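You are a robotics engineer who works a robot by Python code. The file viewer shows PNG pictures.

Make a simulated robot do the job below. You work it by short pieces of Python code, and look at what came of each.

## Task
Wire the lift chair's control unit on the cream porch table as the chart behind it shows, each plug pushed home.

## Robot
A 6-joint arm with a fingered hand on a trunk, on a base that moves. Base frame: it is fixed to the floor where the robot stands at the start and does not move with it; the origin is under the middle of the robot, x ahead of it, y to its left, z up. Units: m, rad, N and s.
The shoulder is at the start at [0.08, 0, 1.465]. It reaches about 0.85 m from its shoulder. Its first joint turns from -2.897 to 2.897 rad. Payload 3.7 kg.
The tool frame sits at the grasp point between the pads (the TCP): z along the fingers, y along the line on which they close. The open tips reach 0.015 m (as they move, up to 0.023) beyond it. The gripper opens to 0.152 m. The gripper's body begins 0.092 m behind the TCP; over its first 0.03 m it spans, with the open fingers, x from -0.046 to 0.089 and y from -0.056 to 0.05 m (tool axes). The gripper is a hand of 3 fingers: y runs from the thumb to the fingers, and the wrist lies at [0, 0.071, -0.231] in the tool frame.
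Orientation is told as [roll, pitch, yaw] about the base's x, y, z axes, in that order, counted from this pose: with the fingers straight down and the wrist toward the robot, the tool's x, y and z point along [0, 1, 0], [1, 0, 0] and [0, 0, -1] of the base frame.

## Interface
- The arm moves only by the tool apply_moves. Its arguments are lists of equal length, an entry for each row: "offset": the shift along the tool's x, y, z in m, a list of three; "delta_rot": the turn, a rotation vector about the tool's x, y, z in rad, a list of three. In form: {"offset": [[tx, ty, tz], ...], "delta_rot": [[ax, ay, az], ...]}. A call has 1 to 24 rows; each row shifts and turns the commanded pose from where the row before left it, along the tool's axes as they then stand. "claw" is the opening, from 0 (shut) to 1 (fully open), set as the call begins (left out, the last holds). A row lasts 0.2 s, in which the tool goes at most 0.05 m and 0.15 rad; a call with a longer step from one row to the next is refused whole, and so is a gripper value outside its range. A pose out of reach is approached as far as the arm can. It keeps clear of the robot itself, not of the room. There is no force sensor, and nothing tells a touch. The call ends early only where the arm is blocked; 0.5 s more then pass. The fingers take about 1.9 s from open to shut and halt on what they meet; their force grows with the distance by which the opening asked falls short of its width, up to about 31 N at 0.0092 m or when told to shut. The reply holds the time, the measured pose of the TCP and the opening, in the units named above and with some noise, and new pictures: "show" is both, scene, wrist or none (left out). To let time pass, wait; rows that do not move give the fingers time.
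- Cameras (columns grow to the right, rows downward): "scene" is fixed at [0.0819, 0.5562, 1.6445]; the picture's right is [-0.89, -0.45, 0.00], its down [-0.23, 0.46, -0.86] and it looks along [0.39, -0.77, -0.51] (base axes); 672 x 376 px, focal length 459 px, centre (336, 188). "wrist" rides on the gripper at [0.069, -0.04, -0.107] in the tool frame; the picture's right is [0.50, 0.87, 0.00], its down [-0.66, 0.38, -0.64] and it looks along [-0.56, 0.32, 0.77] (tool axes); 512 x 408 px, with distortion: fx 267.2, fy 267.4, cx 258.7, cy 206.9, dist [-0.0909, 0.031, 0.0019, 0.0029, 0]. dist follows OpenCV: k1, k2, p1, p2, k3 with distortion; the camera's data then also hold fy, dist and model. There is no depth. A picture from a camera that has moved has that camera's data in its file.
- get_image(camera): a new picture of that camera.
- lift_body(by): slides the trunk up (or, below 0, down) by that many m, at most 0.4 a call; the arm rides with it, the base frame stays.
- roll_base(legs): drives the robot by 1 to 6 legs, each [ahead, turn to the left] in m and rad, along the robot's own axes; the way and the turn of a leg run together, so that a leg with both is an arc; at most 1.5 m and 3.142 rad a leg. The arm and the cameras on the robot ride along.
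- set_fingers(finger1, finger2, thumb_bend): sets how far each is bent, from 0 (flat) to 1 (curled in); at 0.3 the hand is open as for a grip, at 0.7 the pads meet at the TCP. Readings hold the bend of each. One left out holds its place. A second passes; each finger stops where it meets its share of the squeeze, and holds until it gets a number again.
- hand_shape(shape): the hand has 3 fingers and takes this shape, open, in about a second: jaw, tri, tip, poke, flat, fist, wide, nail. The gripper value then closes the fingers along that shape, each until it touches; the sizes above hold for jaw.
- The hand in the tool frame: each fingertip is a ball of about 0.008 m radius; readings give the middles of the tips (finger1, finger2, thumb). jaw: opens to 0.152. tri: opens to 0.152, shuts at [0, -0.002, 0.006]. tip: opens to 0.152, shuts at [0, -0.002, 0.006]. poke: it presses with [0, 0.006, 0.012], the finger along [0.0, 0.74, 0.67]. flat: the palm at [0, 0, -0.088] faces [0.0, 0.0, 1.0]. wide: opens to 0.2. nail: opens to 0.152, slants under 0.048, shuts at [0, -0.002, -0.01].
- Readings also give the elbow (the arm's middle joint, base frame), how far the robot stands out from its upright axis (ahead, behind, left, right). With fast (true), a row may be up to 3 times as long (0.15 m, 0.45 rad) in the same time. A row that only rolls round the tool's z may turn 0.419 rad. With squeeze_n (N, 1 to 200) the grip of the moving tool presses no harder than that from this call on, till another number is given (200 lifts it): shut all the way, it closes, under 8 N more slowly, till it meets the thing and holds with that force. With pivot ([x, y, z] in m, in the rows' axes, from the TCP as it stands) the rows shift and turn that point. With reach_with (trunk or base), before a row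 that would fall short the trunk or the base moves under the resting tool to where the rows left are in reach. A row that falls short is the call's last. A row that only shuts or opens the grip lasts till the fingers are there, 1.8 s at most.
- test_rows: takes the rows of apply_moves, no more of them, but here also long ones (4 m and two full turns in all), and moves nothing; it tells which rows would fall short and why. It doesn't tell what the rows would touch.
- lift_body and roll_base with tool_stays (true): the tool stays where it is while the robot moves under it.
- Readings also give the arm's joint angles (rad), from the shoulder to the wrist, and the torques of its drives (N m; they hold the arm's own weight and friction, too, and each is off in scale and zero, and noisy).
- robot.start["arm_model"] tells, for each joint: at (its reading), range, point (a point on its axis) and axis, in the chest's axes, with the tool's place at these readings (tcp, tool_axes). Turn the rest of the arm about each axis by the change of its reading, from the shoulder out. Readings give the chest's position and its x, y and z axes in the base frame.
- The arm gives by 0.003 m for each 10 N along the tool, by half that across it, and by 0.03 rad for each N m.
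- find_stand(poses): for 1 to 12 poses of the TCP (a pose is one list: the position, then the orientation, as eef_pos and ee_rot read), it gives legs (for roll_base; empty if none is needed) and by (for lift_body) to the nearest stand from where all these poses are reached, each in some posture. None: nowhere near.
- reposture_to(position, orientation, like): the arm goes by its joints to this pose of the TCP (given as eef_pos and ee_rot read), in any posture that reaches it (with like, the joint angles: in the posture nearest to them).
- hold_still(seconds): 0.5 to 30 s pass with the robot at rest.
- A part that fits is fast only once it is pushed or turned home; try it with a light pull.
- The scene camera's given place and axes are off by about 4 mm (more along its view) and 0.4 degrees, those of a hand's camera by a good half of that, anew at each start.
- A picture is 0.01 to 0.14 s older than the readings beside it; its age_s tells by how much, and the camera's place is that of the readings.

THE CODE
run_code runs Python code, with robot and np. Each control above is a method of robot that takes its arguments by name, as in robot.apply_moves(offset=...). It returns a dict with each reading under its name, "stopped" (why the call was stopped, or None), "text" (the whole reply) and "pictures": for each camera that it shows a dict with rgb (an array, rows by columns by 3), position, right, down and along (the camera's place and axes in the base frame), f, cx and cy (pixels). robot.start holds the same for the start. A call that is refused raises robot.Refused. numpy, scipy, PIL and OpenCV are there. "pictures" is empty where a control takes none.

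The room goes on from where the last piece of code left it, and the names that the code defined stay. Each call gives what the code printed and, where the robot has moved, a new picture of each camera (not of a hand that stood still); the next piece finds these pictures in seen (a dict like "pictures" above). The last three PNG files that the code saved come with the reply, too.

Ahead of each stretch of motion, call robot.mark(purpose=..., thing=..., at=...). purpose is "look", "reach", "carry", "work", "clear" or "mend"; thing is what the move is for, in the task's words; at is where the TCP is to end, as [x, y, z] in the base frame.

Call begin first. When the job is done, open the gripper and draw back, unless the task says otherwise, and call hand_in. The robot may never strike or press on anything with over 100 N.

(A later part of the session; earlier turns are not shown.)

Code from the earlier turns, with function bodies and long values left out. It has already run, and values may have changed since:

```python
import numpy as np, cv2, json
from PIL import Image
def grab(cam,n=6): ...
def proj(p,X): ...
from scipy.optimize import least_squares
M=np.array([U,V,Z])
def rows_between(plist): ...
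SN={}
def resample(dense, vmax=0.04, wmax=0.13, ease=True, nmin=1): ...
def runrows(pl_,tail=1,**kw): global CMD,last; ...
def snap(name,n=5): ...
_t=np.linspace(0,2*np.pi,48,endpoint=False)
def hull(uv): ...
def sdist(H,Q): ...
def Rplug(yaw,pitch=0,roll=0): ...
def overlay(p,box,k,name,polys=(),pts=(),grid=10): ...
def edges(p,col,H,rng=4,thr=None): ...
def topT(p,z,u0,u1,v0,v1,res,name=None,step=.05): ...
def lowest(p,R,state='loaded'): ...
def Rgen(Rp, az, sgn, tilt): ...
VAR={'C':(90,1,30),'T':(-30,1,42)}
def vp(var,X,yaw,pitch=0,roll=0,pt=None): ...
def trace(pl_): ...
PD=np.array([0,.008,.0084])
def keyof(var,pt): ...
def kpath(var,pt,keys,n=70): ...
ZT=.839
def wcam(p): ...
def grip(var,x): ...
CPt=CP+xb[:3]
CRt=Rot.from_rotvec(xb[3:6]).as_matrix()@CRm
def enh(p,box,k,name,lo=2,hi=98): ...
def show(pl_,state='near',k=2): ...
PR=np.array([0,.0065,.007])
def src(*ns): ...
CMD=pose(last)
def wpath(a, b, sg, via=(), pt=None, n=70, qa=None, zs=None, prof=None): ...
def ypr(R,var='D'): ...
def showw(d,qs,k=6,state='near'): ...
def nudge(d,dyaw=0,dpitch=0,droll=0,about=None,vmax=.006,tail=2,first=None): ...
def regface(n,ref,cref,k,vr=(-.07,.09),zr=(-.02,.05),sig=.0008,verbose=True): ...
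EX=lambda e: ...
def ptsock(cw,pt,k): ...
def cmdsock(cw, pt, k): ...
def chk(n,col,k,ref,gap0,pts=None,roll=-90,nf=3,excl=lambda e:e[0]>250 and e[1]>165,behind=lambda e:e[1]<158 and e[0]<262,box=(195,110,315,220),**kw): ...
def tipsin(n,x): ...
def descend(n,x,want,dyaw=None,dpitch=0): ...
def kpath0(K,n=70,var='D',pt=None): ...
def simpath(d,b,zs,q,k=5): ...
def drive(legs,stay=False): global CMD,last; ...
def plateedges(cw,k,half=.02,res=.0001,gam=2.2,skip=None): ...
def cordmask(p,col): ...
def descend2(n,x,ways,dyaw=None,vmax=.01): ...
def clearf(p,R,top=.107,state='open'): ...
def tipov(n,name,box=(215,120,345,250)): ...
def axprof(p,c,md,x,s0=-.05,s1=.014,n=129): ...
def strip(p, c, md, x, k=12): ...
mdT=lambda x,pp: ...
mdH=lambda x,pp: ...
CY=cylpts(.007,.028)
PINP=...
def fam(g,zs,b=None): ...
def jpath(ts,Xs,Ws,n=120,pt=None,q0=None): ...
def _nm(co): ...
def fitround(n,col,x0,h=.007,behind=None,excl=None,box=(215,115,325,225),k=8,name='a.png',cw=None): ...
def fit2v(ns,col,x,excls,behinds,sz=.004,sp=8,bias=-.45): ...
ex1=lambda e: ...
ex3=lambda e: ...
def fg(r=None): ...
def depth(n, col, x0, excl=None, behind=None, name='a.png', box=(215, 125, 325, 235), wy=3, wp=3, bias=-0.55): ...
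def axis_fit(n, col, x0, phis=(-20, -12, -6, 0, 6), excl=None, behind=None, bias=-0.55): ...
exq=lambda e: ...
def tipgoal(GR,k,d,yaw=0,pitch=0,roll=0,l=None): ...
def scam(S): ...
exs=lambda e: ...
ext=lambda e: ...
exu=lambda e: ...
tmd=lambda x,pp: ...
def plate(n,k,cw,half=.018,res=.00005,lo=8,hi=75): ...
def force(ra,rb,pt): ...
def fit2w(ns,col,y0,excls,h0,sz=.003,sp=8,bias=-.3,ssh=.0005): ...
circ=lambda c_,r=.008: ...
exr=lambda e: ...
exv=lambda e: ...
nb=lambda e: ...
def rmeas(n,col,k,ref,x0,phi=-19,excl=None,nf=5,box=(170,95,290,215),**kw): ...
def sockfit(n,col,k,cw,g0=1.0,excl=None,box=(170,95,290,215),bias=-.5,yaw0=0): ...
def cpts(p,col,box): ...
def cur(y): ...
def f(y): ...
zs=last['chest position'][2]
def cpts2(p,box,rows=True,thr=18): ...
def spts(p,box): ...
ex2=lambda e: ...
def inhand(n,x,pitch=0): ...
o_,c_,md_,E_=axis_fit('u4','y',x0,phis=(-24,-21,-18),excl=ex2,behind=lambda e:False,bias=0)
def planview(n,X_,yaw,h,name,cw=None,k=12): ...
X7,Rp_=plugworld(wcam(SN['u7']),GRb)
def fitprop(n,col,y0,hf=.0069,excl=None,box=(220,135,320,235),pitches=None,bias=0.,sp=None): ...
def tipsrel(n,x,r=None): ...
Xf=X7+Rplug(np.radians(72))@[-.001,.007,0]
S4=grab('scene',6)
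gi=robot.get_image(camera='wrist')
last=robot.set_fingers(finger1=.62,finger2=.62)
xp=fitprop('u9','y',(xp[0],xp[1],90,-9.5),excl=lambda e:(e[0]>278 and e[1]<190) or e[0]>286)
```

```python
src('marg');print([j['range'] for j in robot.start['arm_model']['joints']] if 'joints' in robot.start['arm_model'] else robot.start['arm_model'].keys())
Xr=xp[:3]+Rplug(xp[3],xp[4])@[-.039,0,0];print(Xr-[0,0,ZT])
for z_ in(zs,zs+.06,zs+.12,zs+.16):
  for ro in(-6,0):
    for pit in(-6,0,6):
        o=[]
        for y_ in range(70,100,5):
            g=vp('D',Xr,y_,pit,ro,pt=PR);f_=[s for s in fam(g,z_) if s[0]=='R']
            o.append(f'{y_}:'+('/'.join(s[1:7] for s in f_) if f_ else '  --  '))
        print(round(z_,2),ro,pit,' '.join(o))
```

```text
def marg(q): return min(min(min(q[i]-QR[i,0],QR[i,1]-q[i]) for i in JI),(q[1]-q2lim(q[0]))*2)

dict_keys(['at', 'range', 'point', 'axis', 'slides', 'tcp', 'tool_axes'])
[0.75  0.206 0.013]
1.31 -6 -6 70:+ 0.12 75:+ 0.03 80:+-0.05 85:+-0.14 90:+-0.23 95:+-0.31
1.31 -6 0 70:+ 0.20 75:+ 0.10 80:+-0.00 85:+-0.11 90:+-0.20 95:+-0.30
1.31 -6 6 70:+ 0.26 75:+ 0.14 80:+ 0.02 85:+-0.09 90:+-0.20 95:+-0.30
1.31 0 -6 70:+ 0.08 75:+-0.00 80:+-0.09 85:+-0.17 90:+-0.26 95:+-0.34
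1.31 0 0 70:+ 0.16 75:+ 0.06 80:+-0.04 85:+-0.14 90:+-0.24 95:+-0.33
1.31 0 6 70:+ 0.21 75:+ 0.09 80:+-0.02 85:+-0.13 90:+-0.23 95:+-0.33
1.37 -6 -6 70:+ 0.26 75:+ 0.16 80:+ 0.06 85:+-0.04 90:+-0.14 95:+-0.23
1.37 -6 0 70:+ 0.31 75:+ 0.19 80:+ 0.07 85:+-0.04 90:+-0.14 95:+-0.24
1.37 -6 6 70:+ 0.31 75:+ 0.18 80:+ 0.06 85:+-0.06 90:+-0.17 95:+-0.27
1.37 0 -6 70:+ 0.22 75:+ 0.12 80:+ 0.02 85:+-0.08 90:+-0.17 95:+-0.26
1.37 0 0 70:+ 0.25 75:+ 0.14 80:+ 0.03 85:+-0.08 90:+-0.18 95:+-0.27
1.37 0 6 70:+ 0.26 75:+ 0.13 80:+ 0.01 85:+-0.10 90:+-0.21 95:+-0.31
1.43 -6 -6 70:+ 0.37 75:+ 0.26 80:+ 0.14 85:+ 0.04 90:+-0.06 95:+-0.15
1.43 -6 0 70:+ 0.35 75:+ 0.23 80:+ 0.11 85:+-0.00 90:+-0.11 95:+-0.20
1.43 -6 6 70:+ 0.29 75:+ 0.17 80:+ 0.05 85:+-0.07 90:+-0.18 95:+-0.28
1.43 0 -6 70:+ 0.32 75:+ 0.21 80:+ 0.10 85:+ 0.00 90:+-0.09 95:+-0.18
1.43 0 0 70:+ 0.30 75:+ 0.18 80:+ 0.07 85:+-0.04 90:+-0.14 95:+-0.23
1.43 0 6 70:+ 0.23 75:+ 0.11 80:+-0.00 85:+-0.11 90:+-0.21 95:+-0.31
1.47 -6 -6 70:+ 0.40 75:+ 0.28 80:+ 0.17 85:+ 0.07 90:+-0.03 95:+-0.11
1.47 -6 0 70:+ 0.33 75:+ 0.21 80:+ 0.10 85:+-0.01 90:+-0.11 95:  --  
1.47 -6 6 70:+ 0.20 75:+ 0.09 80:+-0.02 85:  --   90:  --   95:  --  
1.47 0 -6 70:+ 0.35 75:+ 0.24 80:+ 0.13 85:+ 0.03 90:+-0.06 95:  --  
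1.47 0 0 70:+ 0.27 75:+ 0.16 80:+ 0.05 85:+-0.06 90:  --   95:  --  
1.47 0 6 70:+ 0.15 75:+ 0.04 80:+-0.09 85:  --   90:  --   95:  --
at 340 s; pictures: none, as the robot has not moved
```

```python
PRc=np.array([0,.0057,.0068])
Xr=xp[:3]+Rplug(xp[3],xp[4])@[-.0393,-.0003,.0011];print((Xr-[0,0,ZT])*1e3)
g=vp('D',Xr+[0,0,.004],74,2,8,pt=PRc);print(fam(g,zs))
k0=keyof('D',PRc);print(k0)
d=kpath('D',PRc,[(k0[0]*.7+Xr[0]*.3,k0[1]*.7+Xr[1]*.3,k0[2]+.002,70,-.5,3.5),(*(Xr+[0,0,.004]),74,2,8)])
pl=resample(d,.006,.05)
tps=np.array(last['fingertips'])[:2]
for p_,R_ in pl:
    W_=(tps@R_.T+p_)@M.T;print(np.round((W_-xp[:3])@Rplug(xp[3])*1e3+[0,0,6.9],1).tolist())
print(trace(pl)[0])
```

```text
[750.189 206.23   14.035]
['R+ 0.03 [ 0.97  0.18  1.58 -1.95  0.93 -1.04]', 'L- 0.90 [ 0.97  0.18  1.58  1.2  -0.93  2.1 ]']
[ 0.753  0.226  0.857 67.26  -2.231 -0.185]
[[-34.4, -20.5, 14.6], [-14.9, 14.7, 14.5]]
[[-35.3, -20.3, 15.0], [-16.2, 15.1, 15.5]]
[[-37.5, -19.8, 15.4], [-19.3, 16.0, 17.1]]
[[-40.8, -18.9, 14.8], [-23.5, 17.3, 17.9]]
[[-45.0, -17.8, 13.8], [-28.8, 18.7, 18.0]]
[[-49.0, -16.7, 12.4], [-33.7, 20.1, 17.6]]
[[-51.0, -16.2, 11.6], [-36.2, 20.8, 17.2]]
0.029555599601612137
at 340 s; pictures: none, as the robot has not moved
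```

```python
d=kpath('D',PRc,[(k0[0]*.7+Xr[0]*.3,k0[1]*.7+Xr[1]*.3,k0[2]+.003,70,-.5,3.5),(*(Xr+[0,0,.005]),74,2,8)])
pl=resample(d,.006,.05);runrows(pl,tail=1);fg()
last=robot.set_fingers(finger1=.655,finger2=.655);fg();snap('v0',6)
xp2=fitprop('v0','y',(xp[0],xp[1],97,-9),excl=lambda e:e[0]>258,box=(195,115,305,225))
planview('v0',xp,xp[3],.0023,'b.png');enh(SN['v0'],(190,110,340,260),6,'c.png')
```

```text
t 341.8 err mm(uvz) [-0.3 -0.8  1.5] rot deg [0.12 0.03 0.1 ] q [0.967, 0.185, 0.0, 1.587, -1.946, 0.934, -1.038]
t 341.8 [0.62, 0.62, 1.0] [ 20.1  12.1   6.2 -20.1  12.5   5.9] gap 40.2 h [14.1 19.7] err [-0.3 -0.8  1.5] [-0.45, 10.25, -1.9, 6.71, 0.55, -0.38, 0.01]
t 342.7 [0.65, 0.65, 1.0] [ 14.5   9.2   6.3 -16.1   9.    5.7] gap 30.6 h [16.4 21.3] err [-0.5 -0.5  1.3] [-0.54, 9.65, -1.91, 7.01, 0.48, -0.46, 0.04]
front [0.744 0.245 0.846] yaw,pitch [98.5 -8.7] 62 2.43
tips [[-48.9, -11.1, 1.7], [-37.6, 16.6, 8.3]]
at 343 s; pictures: scene, wrist, a.png, b.png, c.png
```

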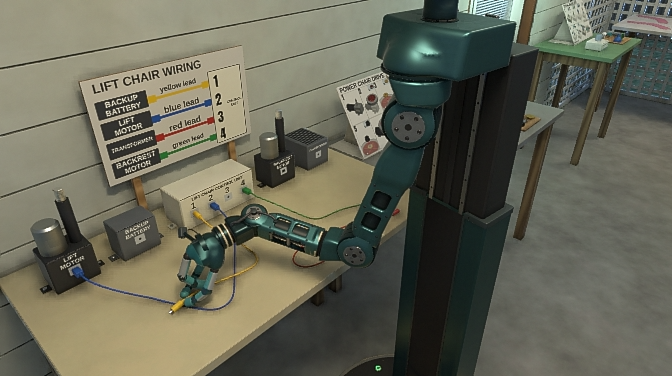

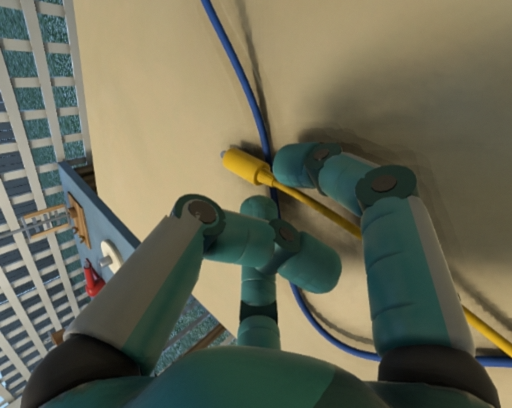

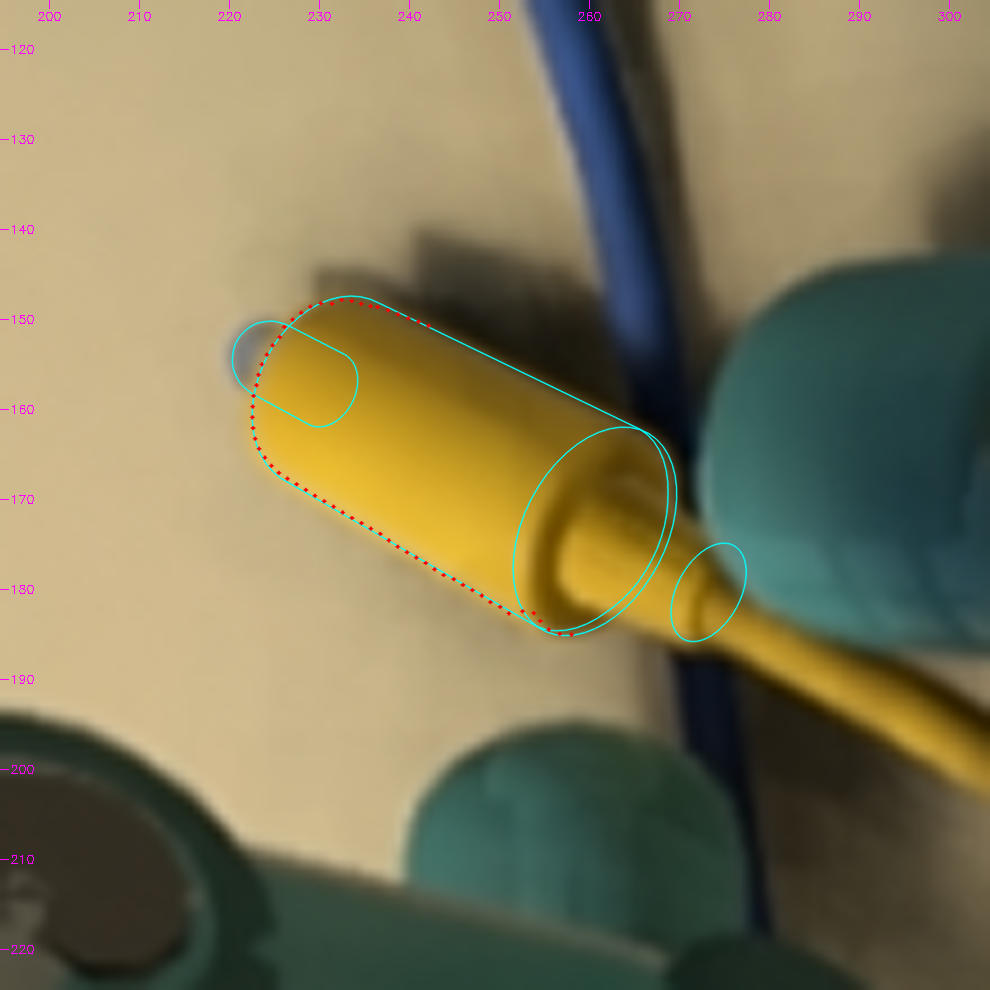

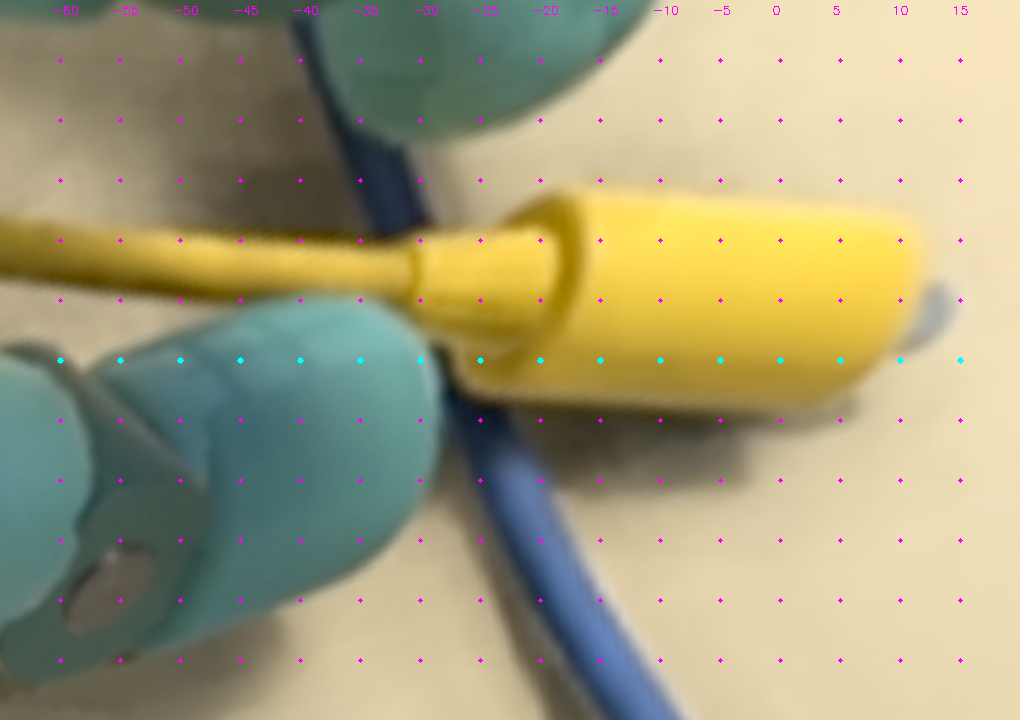

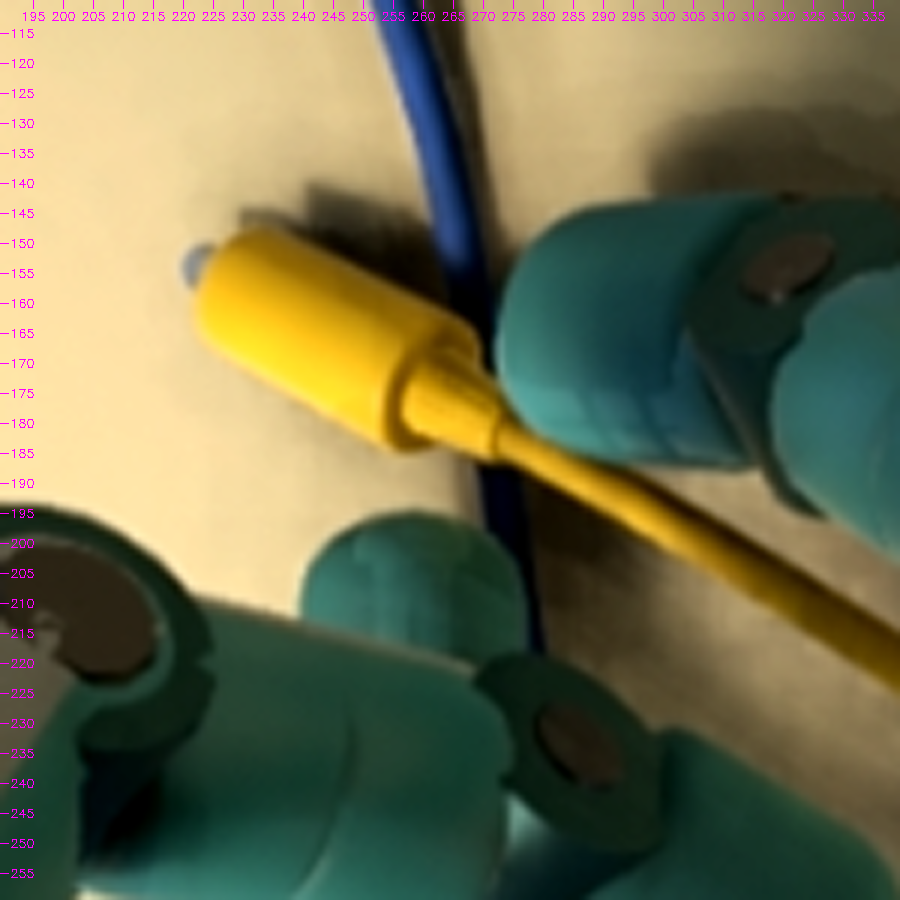

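```python
y2w=fit2w(['u9','v0'],'y',xp2,[lambda e:(e[0]>278 and e[1]<190) or e[0]>286,lambda e:e[0]>250],.0095,sz=.003,sp=20,bias=0)
for x_ in(xp,xp2,y2w):
    print(np.round((x_[:3]+Rplug(x_[3],x_[4])@[-.0393,0,0]-[0,0,ZT])*1e3,1),tipsrel('v0',x_),tipsrel('v0',x_,{'fingertips':[[.0096,.0057,.0068],[-.0096,.0057,.0068]]}))
```

```text
front [0.744 0.245 0.846] h 6.9 yaw,pitch [96.785 -7.347] shift [ 0.929  0.08  -0.164] 4.14
[749.9 206.   12.9] [[-48.4, -11.2, 1.6], [-37.9, 16.8, 8.2]] [[-44.3, -8.1, 4.8], [-37.5, 9.5, 8.6]]
[749.7 206.2  12.9] [[-48.9, -11.1, 1.7], [-37.6, 16.6, 8.3]] [[-44.7, -8.1, 4.9], [-37.4, 9.2, 8.7]]
[748.7 206.   12. ] [[-48.6, -12.3, 2.8], [-38.0, 15.7, 9.1]] [[-44.5, -9.3, 5.9], [-37.6, 8.3, 9.5]]
at 343 s; pictures: a.png, b.png
```

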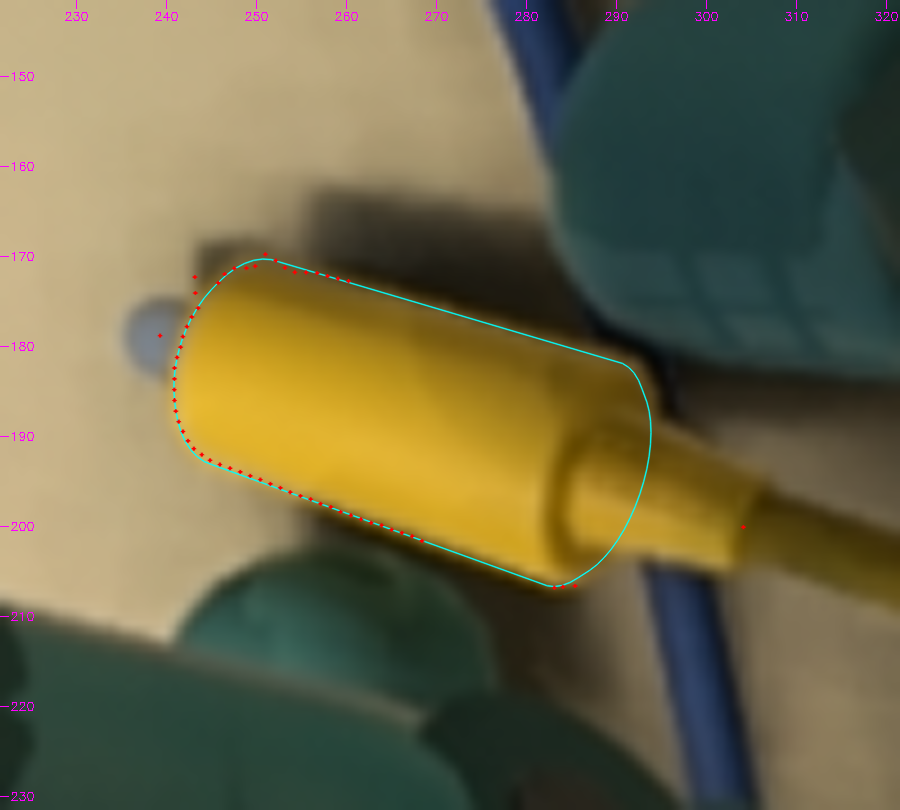

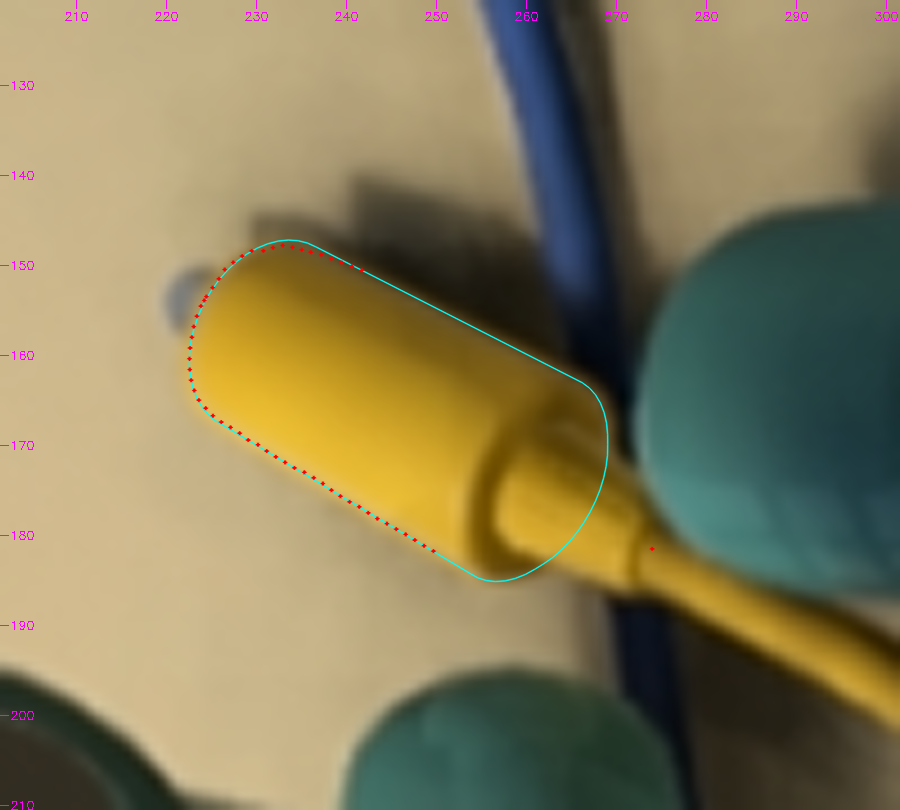

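```python
ra=last
dd=Rplug(np.radians(97.5))@[1.2,-.6,0]+[.4,.2,-5.2]
nudge(dd,about=PRc,first=dd*[1,1,.5],vmax=.004,tail=1);fg();force(ra,last,PR);snap('v1',6)
xp3=fitprop('v1','y',(xp2[0],xp2[1],98,-8.3),excl=lambda e:e[0]>252,box=(195,115,305,225),sp=1)
CL={'fingertips':[[.0096,.0057,.0068],[-.0096,.0057,.0068]]};print(tipsrel('v1',xp3,CL),tipsrel('v1',y2w,CL));enh(SN['v1'],(190,110,340,260),6,'c.png')
```

```text
t 343.7 err mm(uvz) [-0.5 -0.4  0.2] rot deg [ 0.1  -0.01  0.01] q [0.962, 0.187, 0.0, 1.562, -1.932, 0.922, -1.063]
t 343.7 [0.65, 0.65, 1.0] [ 14.5   9.2   6.3 -16.1   9.    5.7] gap 30.6 h [10.1 15. ] err [-0.5 -0.4  0.2] [-0.72, 9.87, -1.94, 6.98, 0.47, -0.47, 0.01]
robot pushes with (u,v,z) [ 0.3  0.7 -0.3] +- [0.5 1.2 0.8] resid [-0.05  0.12  0.03 -0.01  0.04 -0.01]
front [0.745 0.244 0.846] yaw,pitch [98.8 -8.5] 62 3.15
tips [[-46.0, -10.9, -4.2], [-34.5, 16.7, 2.5]]
[[-41.7, -8.0, -1.0], [-34.3, 9.3, 2.9]] [[-42.5, -10.3, -0.3], [-35.7, 7.2, 3.3]]
at 344 s; pictures: scene, wrist, a.png, c.png
```

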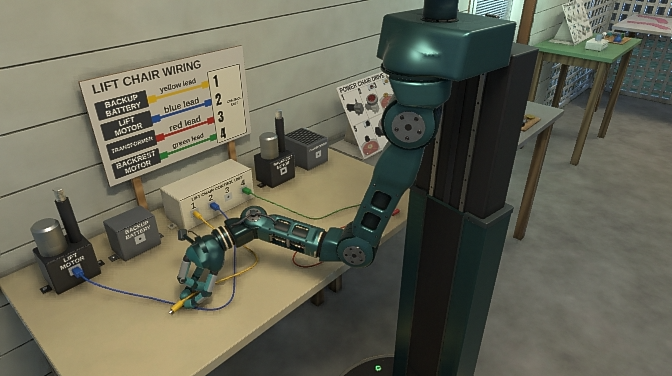

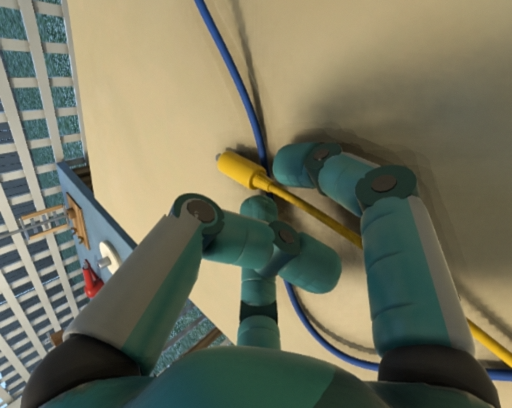

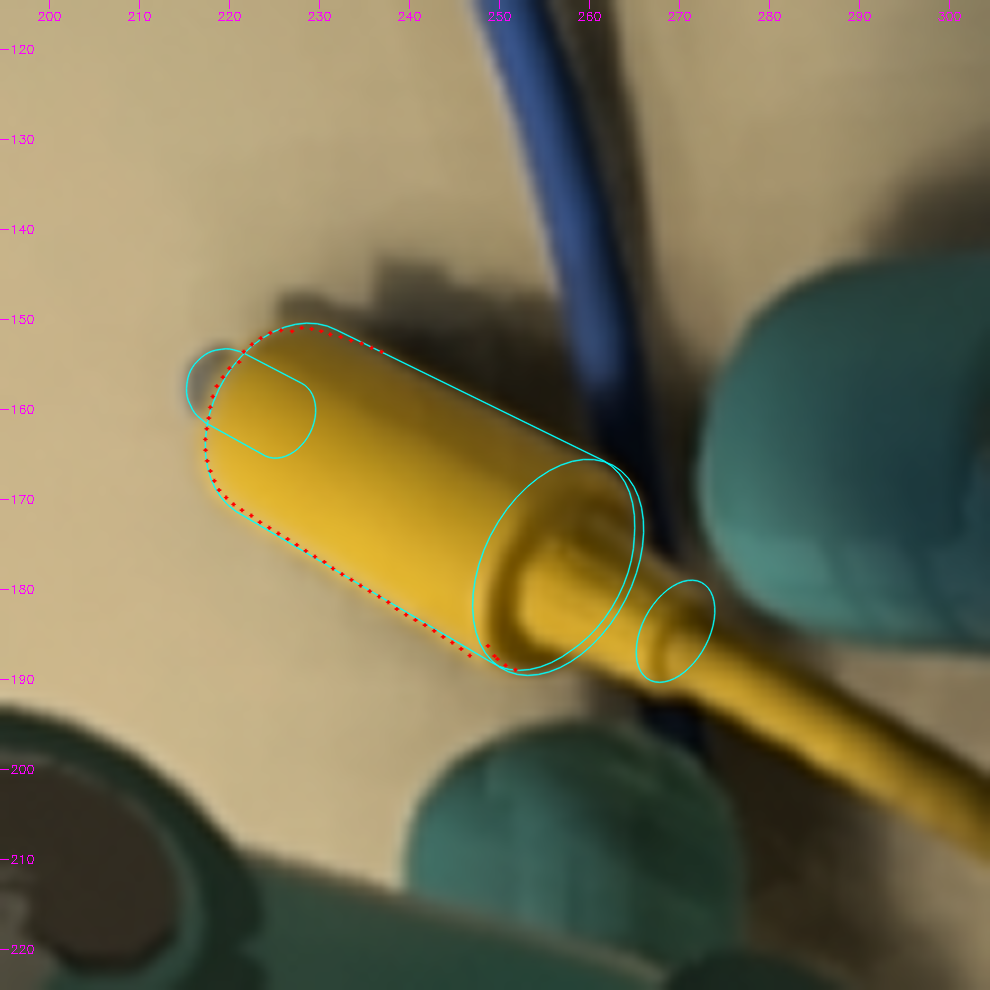

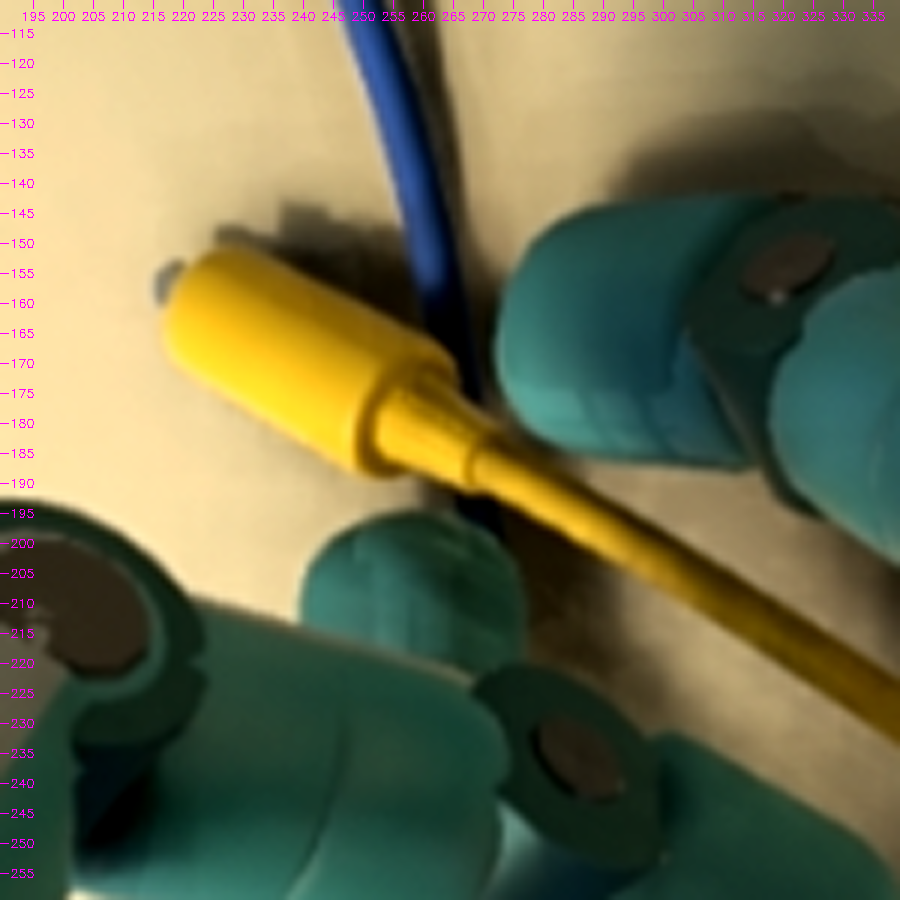

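```python
last=robot.set_fingers(finger1=.715,finger2=.715);fg();force(ra,last,PR);snap('v2',6);enh(SN['v2'],(190,110,340,260),6,'c.png')
```

```text
t 344.9 [0.69, 0.69, 1.0] [ 7.9  5.2  6.3 -8.5  4.6  7.4] gap 16.4 h [13.6 15.4] err [-0.3 -0.5  0.2] [-0.66, 9.81, -1.89, 6.66, 0.49, -0.48, 0.0]
robot pushes with (u,v,z) [ 0.5  1.1 -0.9] +- [0.5 1.2 0.8] resid [ 0.12  0.17 -0.12  0.05  0.03 -0.01]
at 345 s; pictures: scene, wrist, c.png
```

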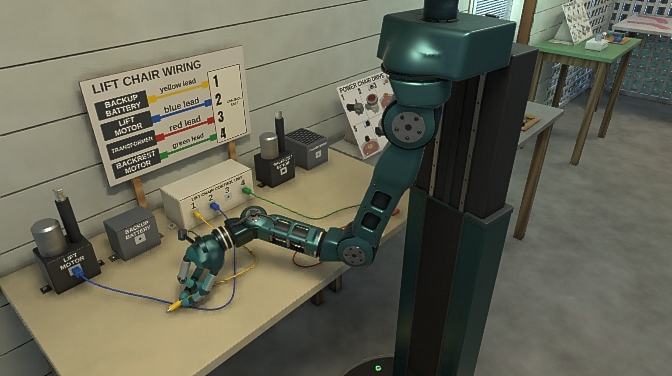

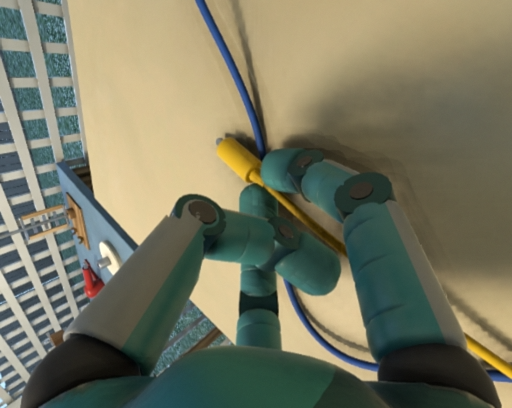

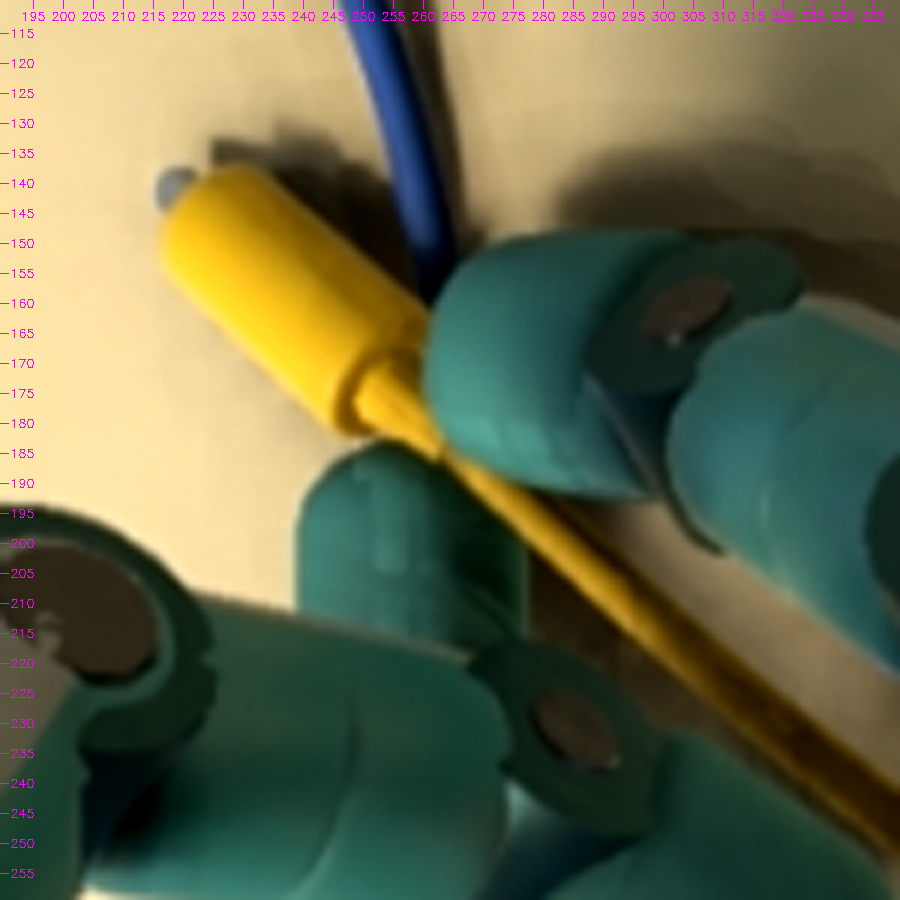

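```python
Xf=Xr+Rplug(np.radians(81))@[.039,0,0]
xp4=fitprop('v2','y',(Xf[0],Xf[1],81,-8.5),excl=lambda e:e[0]>246,box=(195,105,305,215),sp=2)
print(tipsrel('v2',xp4,CL))
xh=inhand('v2',xp4,xp4[4]);print(xh[:3]*1e3,np.degrees(xh[3:5]))
Image.fromarray(strip(SN['v2'],c_,md_,xh,14)).save('b.png')
print(np.degrees(np.arcsin(Rplug(xh[3],xh[4])[:,0]@(lambda v:v/np.linalg.norm(v))(Rgen(np.eye(3),*VAR['D'])@c_['position']-xh[:3]))))
```

```text
front [0.754 0.246 0.846] yaw,pitch [85.9 -8.8] 60 2.59
tips [[-41.4, -7.1, -0.2], [-37.3, 8.6, 2.3]]
[[-41.6, -8.6, -1.2], [-38.2, 10.0, 2.1]]
[ 38.102   6.244 -17.792] [ 10.304 -12.424]
sin tilt 0.618
-42.28193286931086
at 345 s; pictures: a.png, b.png
```

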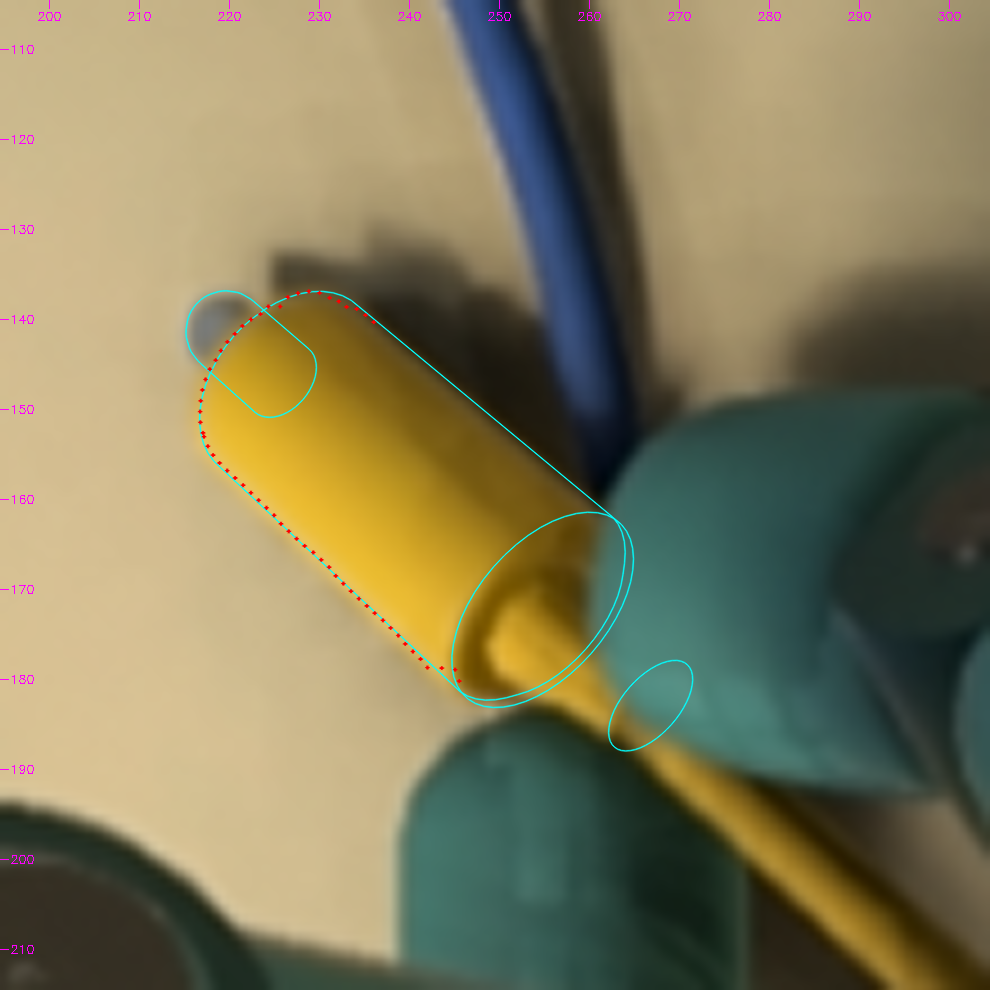

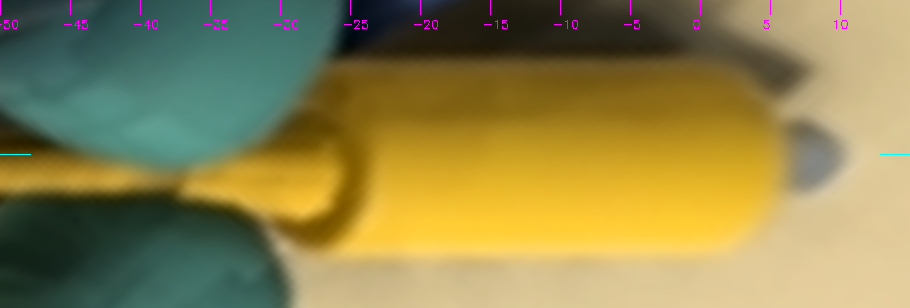

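```python
GR=grip('D',xh)
g=tipgoal(GR,'BB',(-14,0,1));print(ypr(g[1]),M@(g[0]+g[1]@PD),fam(g,zs),clearf(*g,top=.095,state='near'))
g1=tipgoal(GR,'BB',(9.4+4,0,0));print(ypr(g1[1]),fam(g1,zs),clearf(*g1,top=.095,state='near'),lowest(*g1,'near'))
robot.mark(purpose='carry',thing='yellow plug to the backup battery socket',at=g[0].tolist())
k0=keyof('D',PRc)
d=kpath('D',PRc,[(k0[0]+.002,k0[1],.868,72,4,6),(k0[0]+.012,k0[1]-.001,.884,66,8,4)])
pl=resample(d,.012,.06);show(pl,k=2)
```

```text
[-10.5  12.2   2.3] [0.941 0.18  0.888] ['L+-0.07 [0.58 0.67 0.76 1.48 1.03 1.77]', 'R- 0.46 [ 0.58  0.67  0.76 -1.66 -1.03 -1.37]'] {'fing': 54, 'thumb': 65, 'b': 110, 'c': 131, 'w': 142}
[-10.5  12.2   2.3] ['L+-0.05 [0.62 0.81 0.47 1.38 1.01 1.95]', 'R- 0.17 [ 0.62  0.81  0.47 -1.76 -1.01 -1.19]'] {'fing': 26, 'thumb': 38, 'b': 85, 'c': 107, 'w': 115} {'f': np.float64(0.03740195824544312), 'b': np.float64(0.08940681885476165), 'c': np.float64(0.14024769041217178), 'w': np.float64(0.10844667162948785)}
margin 0.03815206496620949 6
[ 0.96  0.19  1.56 -1.93  0.92 -1.06] [0.75  0.207 0.85 ] {'f': 0, 'b': 63, 'c': 104, 'w': 91} {'fing': 9, 'thumb': 9, 'b': 9, 'c': 9, 'w': 9}
[ 0.95  0.16  1.63 -1.95  0.88 -1.05] [0.753 0.207 0.865] {'f': 16, 'b': 77, 'c': 121, 'w': 103} {'fing': 9, 'thumb': 9, 'b': 9, 'c': 9, 'w': 9}
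[ 0.93  0.12  1.7  -1.96  0.76 -1.05] [0.76  0.207 0.879] {'f': 30, 'b': 88, 'c': 135, 'w': 112} {'fing': 9, 'thumb': 9, 'b': 9, 'c': 9, 'w': 9}
[ 0.93  0.11  1.71 -1.96  0.73 -1.05] [0.763 0.206 0.881] {'f': 32, 'b': 89, 'c': 136, 'w': 113} {'fing': 9, 'thumb': 9, 'b': 9, 'c': 9, 'w': 9}
max dq [0.01  0.024 0.    0.049 0.011 0.057 0.009]
at 345 s; pictures: none, as the robot has not moved
```

```python
runrows(pl,tail=0);fg();snap('v3',5);enh(SN['v3'],(190,110,340,260),6,'c.png')
ex3=lambda e:e[0]>243 and e[1]>150
o_,c_,md_,E_=axis_fit('v3','y',xh,phis=(-50,-45,-40,-35),excl=ex3,behind=nb,bias=0)
overlay(SN['v3'],(195,105,305,215),9,'a.png',[hull(proj(c_,md_(o_[-45]))),hull(proj(c_,md_(o_[-45],PINP)))],list(E_))
```

```text
t 346.4 err mm(uvz) [-3.4 -0.5 -0. ] rot deg [-0.06  0.1   0.11] q [0.927, 0.105, 0.0, 1.716, -1.97, 0.735, -1.038]
t 346.4 [0.69, 0.69, 1.0] [ 7.9  5.2  6.3 -8.5  4.6  7.4] gap 16.4 h [45.1 46. ] err [-3.4 -0.5 -0. ] [-0.53, 9.29, -1.95, 7.04, 0.46, -0.58, -0.03]
-50 cost 0.32 front [ 42.    9.9 -25.9] tip [ 50.6  11.8 -29.1] yaw,pitch [ 12.8 -20.1] skew -16.4 tips [[-48.5, -8.0, 1.1], [-43.8, 7.8, 2.3]] pin shows 0.7
-45 cost 1.3 front [ 40.3   8.  -22.4] tip [ 49.2   9.6 -25. ] yaw,pitch [ 10.5 -15.6] skew -14.4 tips [[-45.0, -8.2, 2.3], [-40.9, 7.7, 2.9]] pin shows 1.7
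-40 cost 4.47 front [ 38.8   6.2 -19.3] tip [ 48.    7.6 -21.1] yaw,pitch [  8.3 -10.9] skew -12.4 tips [[-42.0, -8.3, 3.2], [-38.5, 7.7, 3.4]] pin shows 2.7
-35 cost 8.31 front [ 37.5   4.6 -16.4] tip [ 46.8   5.6 -17.4] yaw,pitch [ 6.2 -6.2] skew -10.4 tips [[-39.5, -8.4, 3.9], [-36.5, 7.8, 3.7]] pin shows 3.7
at 346 s; pictures: scene, wrist, c.png, a.png
```

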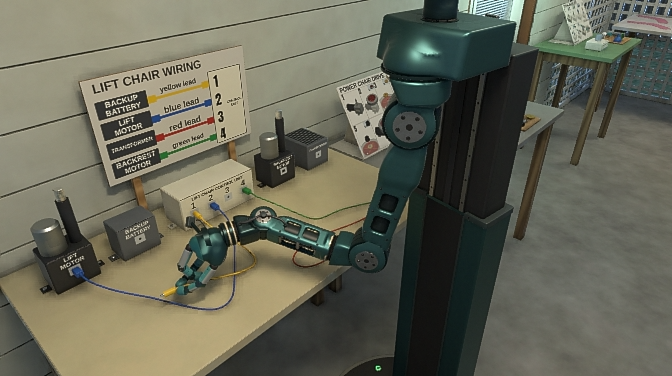

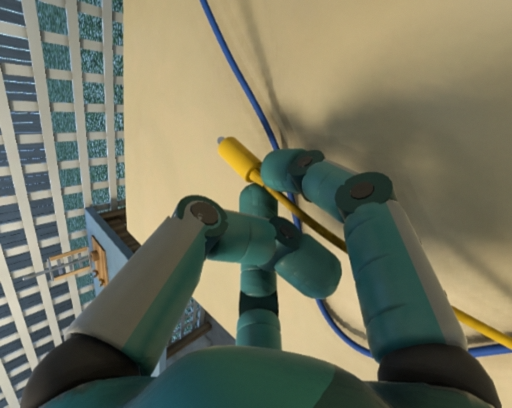

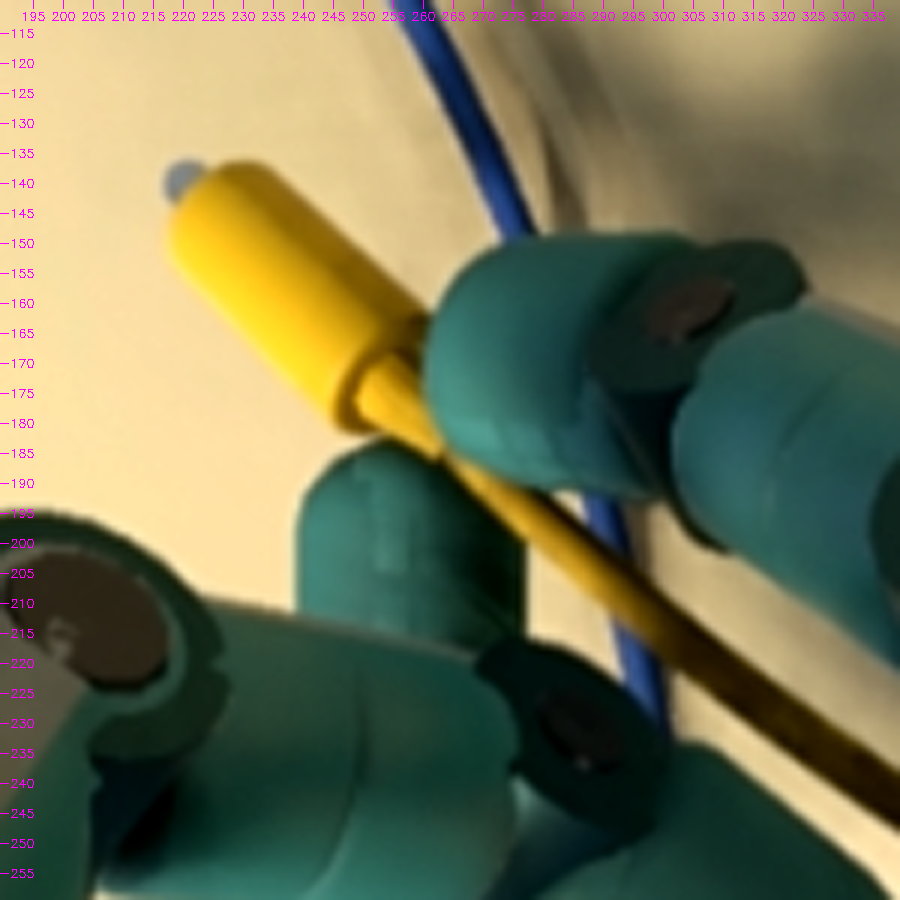

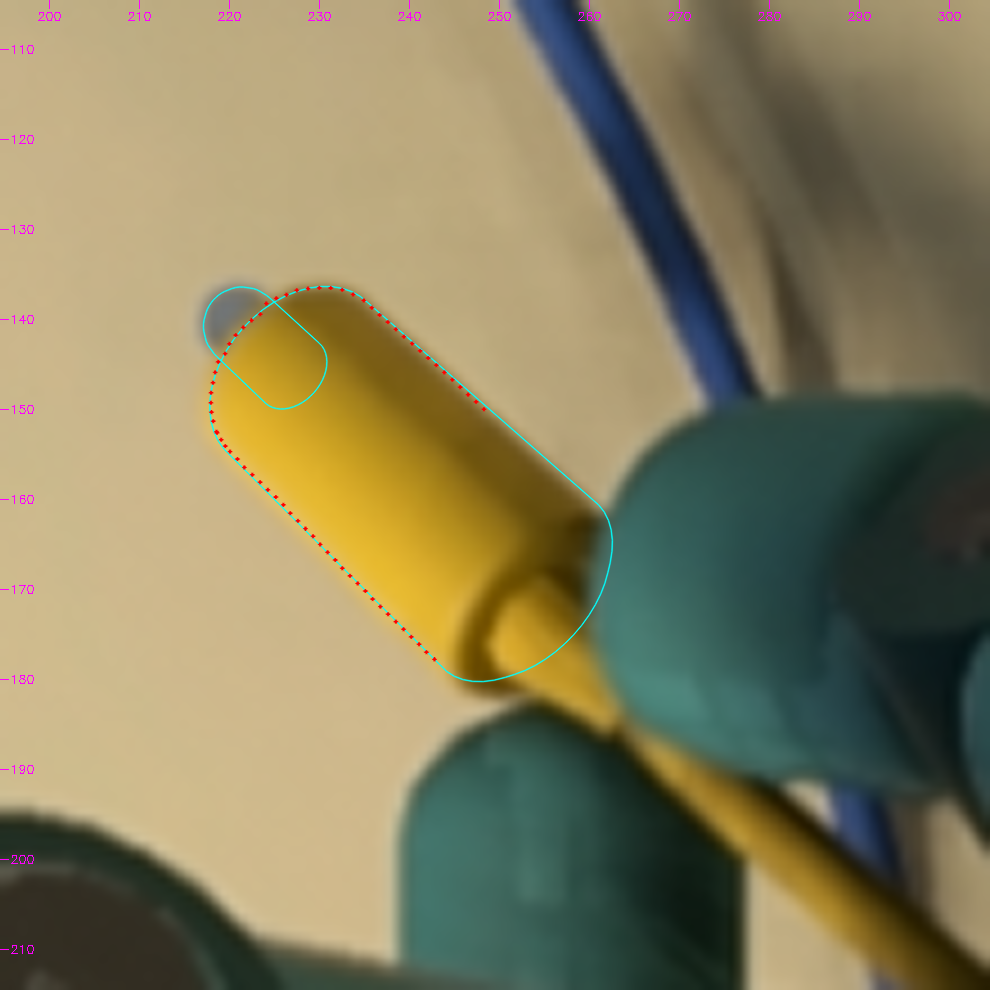

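```python
o_,c_,md_,E_=axis_fit('v3','y',xh,phis=(-42,),excl=ex3,behind=nb,bias=0);xh=o_[-42];GR=grip('D',xh)
g=tipgoal(GR,'BB',(-12,0,1),roll=0);print(ypr(g[1]),fam(g,zs))
d,qs=wpath(CMD,g,-1,via=[(.80,.198,.889),(.87,.186,.890)],prof=([0,.5,1],[0,.5,1]));showw(d,qs,k=7)
pl=resample(d,.03,.09);print(len(pl),trace(pl)[0])
o2_,ro_=rows_between(pl);print(robot.test_rows(offset=o2_[:24],delta_rot=ro_[:24])['text'][:300])
```

```text
-42 cost 3.06 front [ 39.4   6.9 -20.5] tip [ 48.5   8.3 -22.6] yaw,pitch [  9.2 -12.8] skew -13.2 tips [[-43.2, -8.3, 2.8], [-39.4, 7.7, 3.2]] pin shows 2.3
[-9.4 12.7  2.1] ['L+-0.04 [0.59 0.65 0.81 1.48 1.   1.75]', 'R- 0.51 [ 0.59  0.65  0.81 -1.66 -1.   -1.39]']
margin 0.23
[ 0.93  0.11  1.71 -1.96  0.73 -1.05] [0.763 0.206 0.881] [66.  8.  4.] {'f': 32, 'b': 89, 'c': 136, 'w': 113}
[ 0.91  0.08  1.71 -1.93  0.56 -1.08] [0.78  0.202 0.886] [58.5 11.8  4.1] {'f': 36, 'b': 88, 'c': 137, 'w': 109}
[ 0.88  0.06  1.69 -1.9   0.38 -1.12] [0.798 0.198 0.889] [51.1 14.8  4.7] {'f': 37, 'b': 86, 'c': 136, 'w': 100}
[ 0.84  0.07  1.65 -1.87  0.2  -1.15] [0.816 0.195 0.889] [43.8 16.9  5.7] {'f': 37, 'b': 83, 'c': 133, 'w': 92}
[ 0.8   0.09  1.61 -1.84  0.03 -1.19] [0.834 0.192 0.89 ] [36.4 18.5  6.7] {'f': 36, 'b': 80, 'c': 130, 'w': 85}
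[ 0.75  0.12  1.55 -1.81 -0.15 -1.22] [0.852 0.189 0.89 ] [28.9 19.4  7.6] {'f': 36, 'b': 78, 'c': 128, 'w': 81}
[ 0.71  0.17  1.48 -1.78 -0.32 -1.26] [0.87  0.186 0.89 ] [21.2 19.7  8.5] {'f': 35, 'b': 77, 'c': 126, 'w': 80}
[ 0.67  0.24  1.38 -1.75 -0.5  -1.29] [0.889 0.184 0.89 ] [13.4 19.3  8.9] {'f': 35, 'b': 78, 'c': 126, 'w': 81}
[ 0.63  0.34  1.26 -1.72 -0.67 -1.33] [0.907 0.182 0.89 ] [ 5.4 18.1  8.7] {'f': 36, 'b': 80, 'c': 128, 'w': 86}
[ 0.6   0.47  1.08 -1.68 -0.85 -1.36] [0.925 0.18  0.89 ] [-2.7 15.9  6.9] {'f': 37, 'b': 84, 'c': 133, 'w': 96}
[ 0.59  0.65  0.81 -1.66 -1.   -1.39] [0.941 0.179 0.89 ] [-9.4 12.7  2.1] {'f': 40, 'b': 92, 'c': 143, 'w': 110}
18 0.22752714175979616
every row is in reach
fingertips at the last pose, as now bent (base frame): [[0.951, -0.084, 0.894], [0.958, -0.067, 0.894], [0.906, -0.054, 0.907]]
at 346 s; pictures: scene, wrist
```

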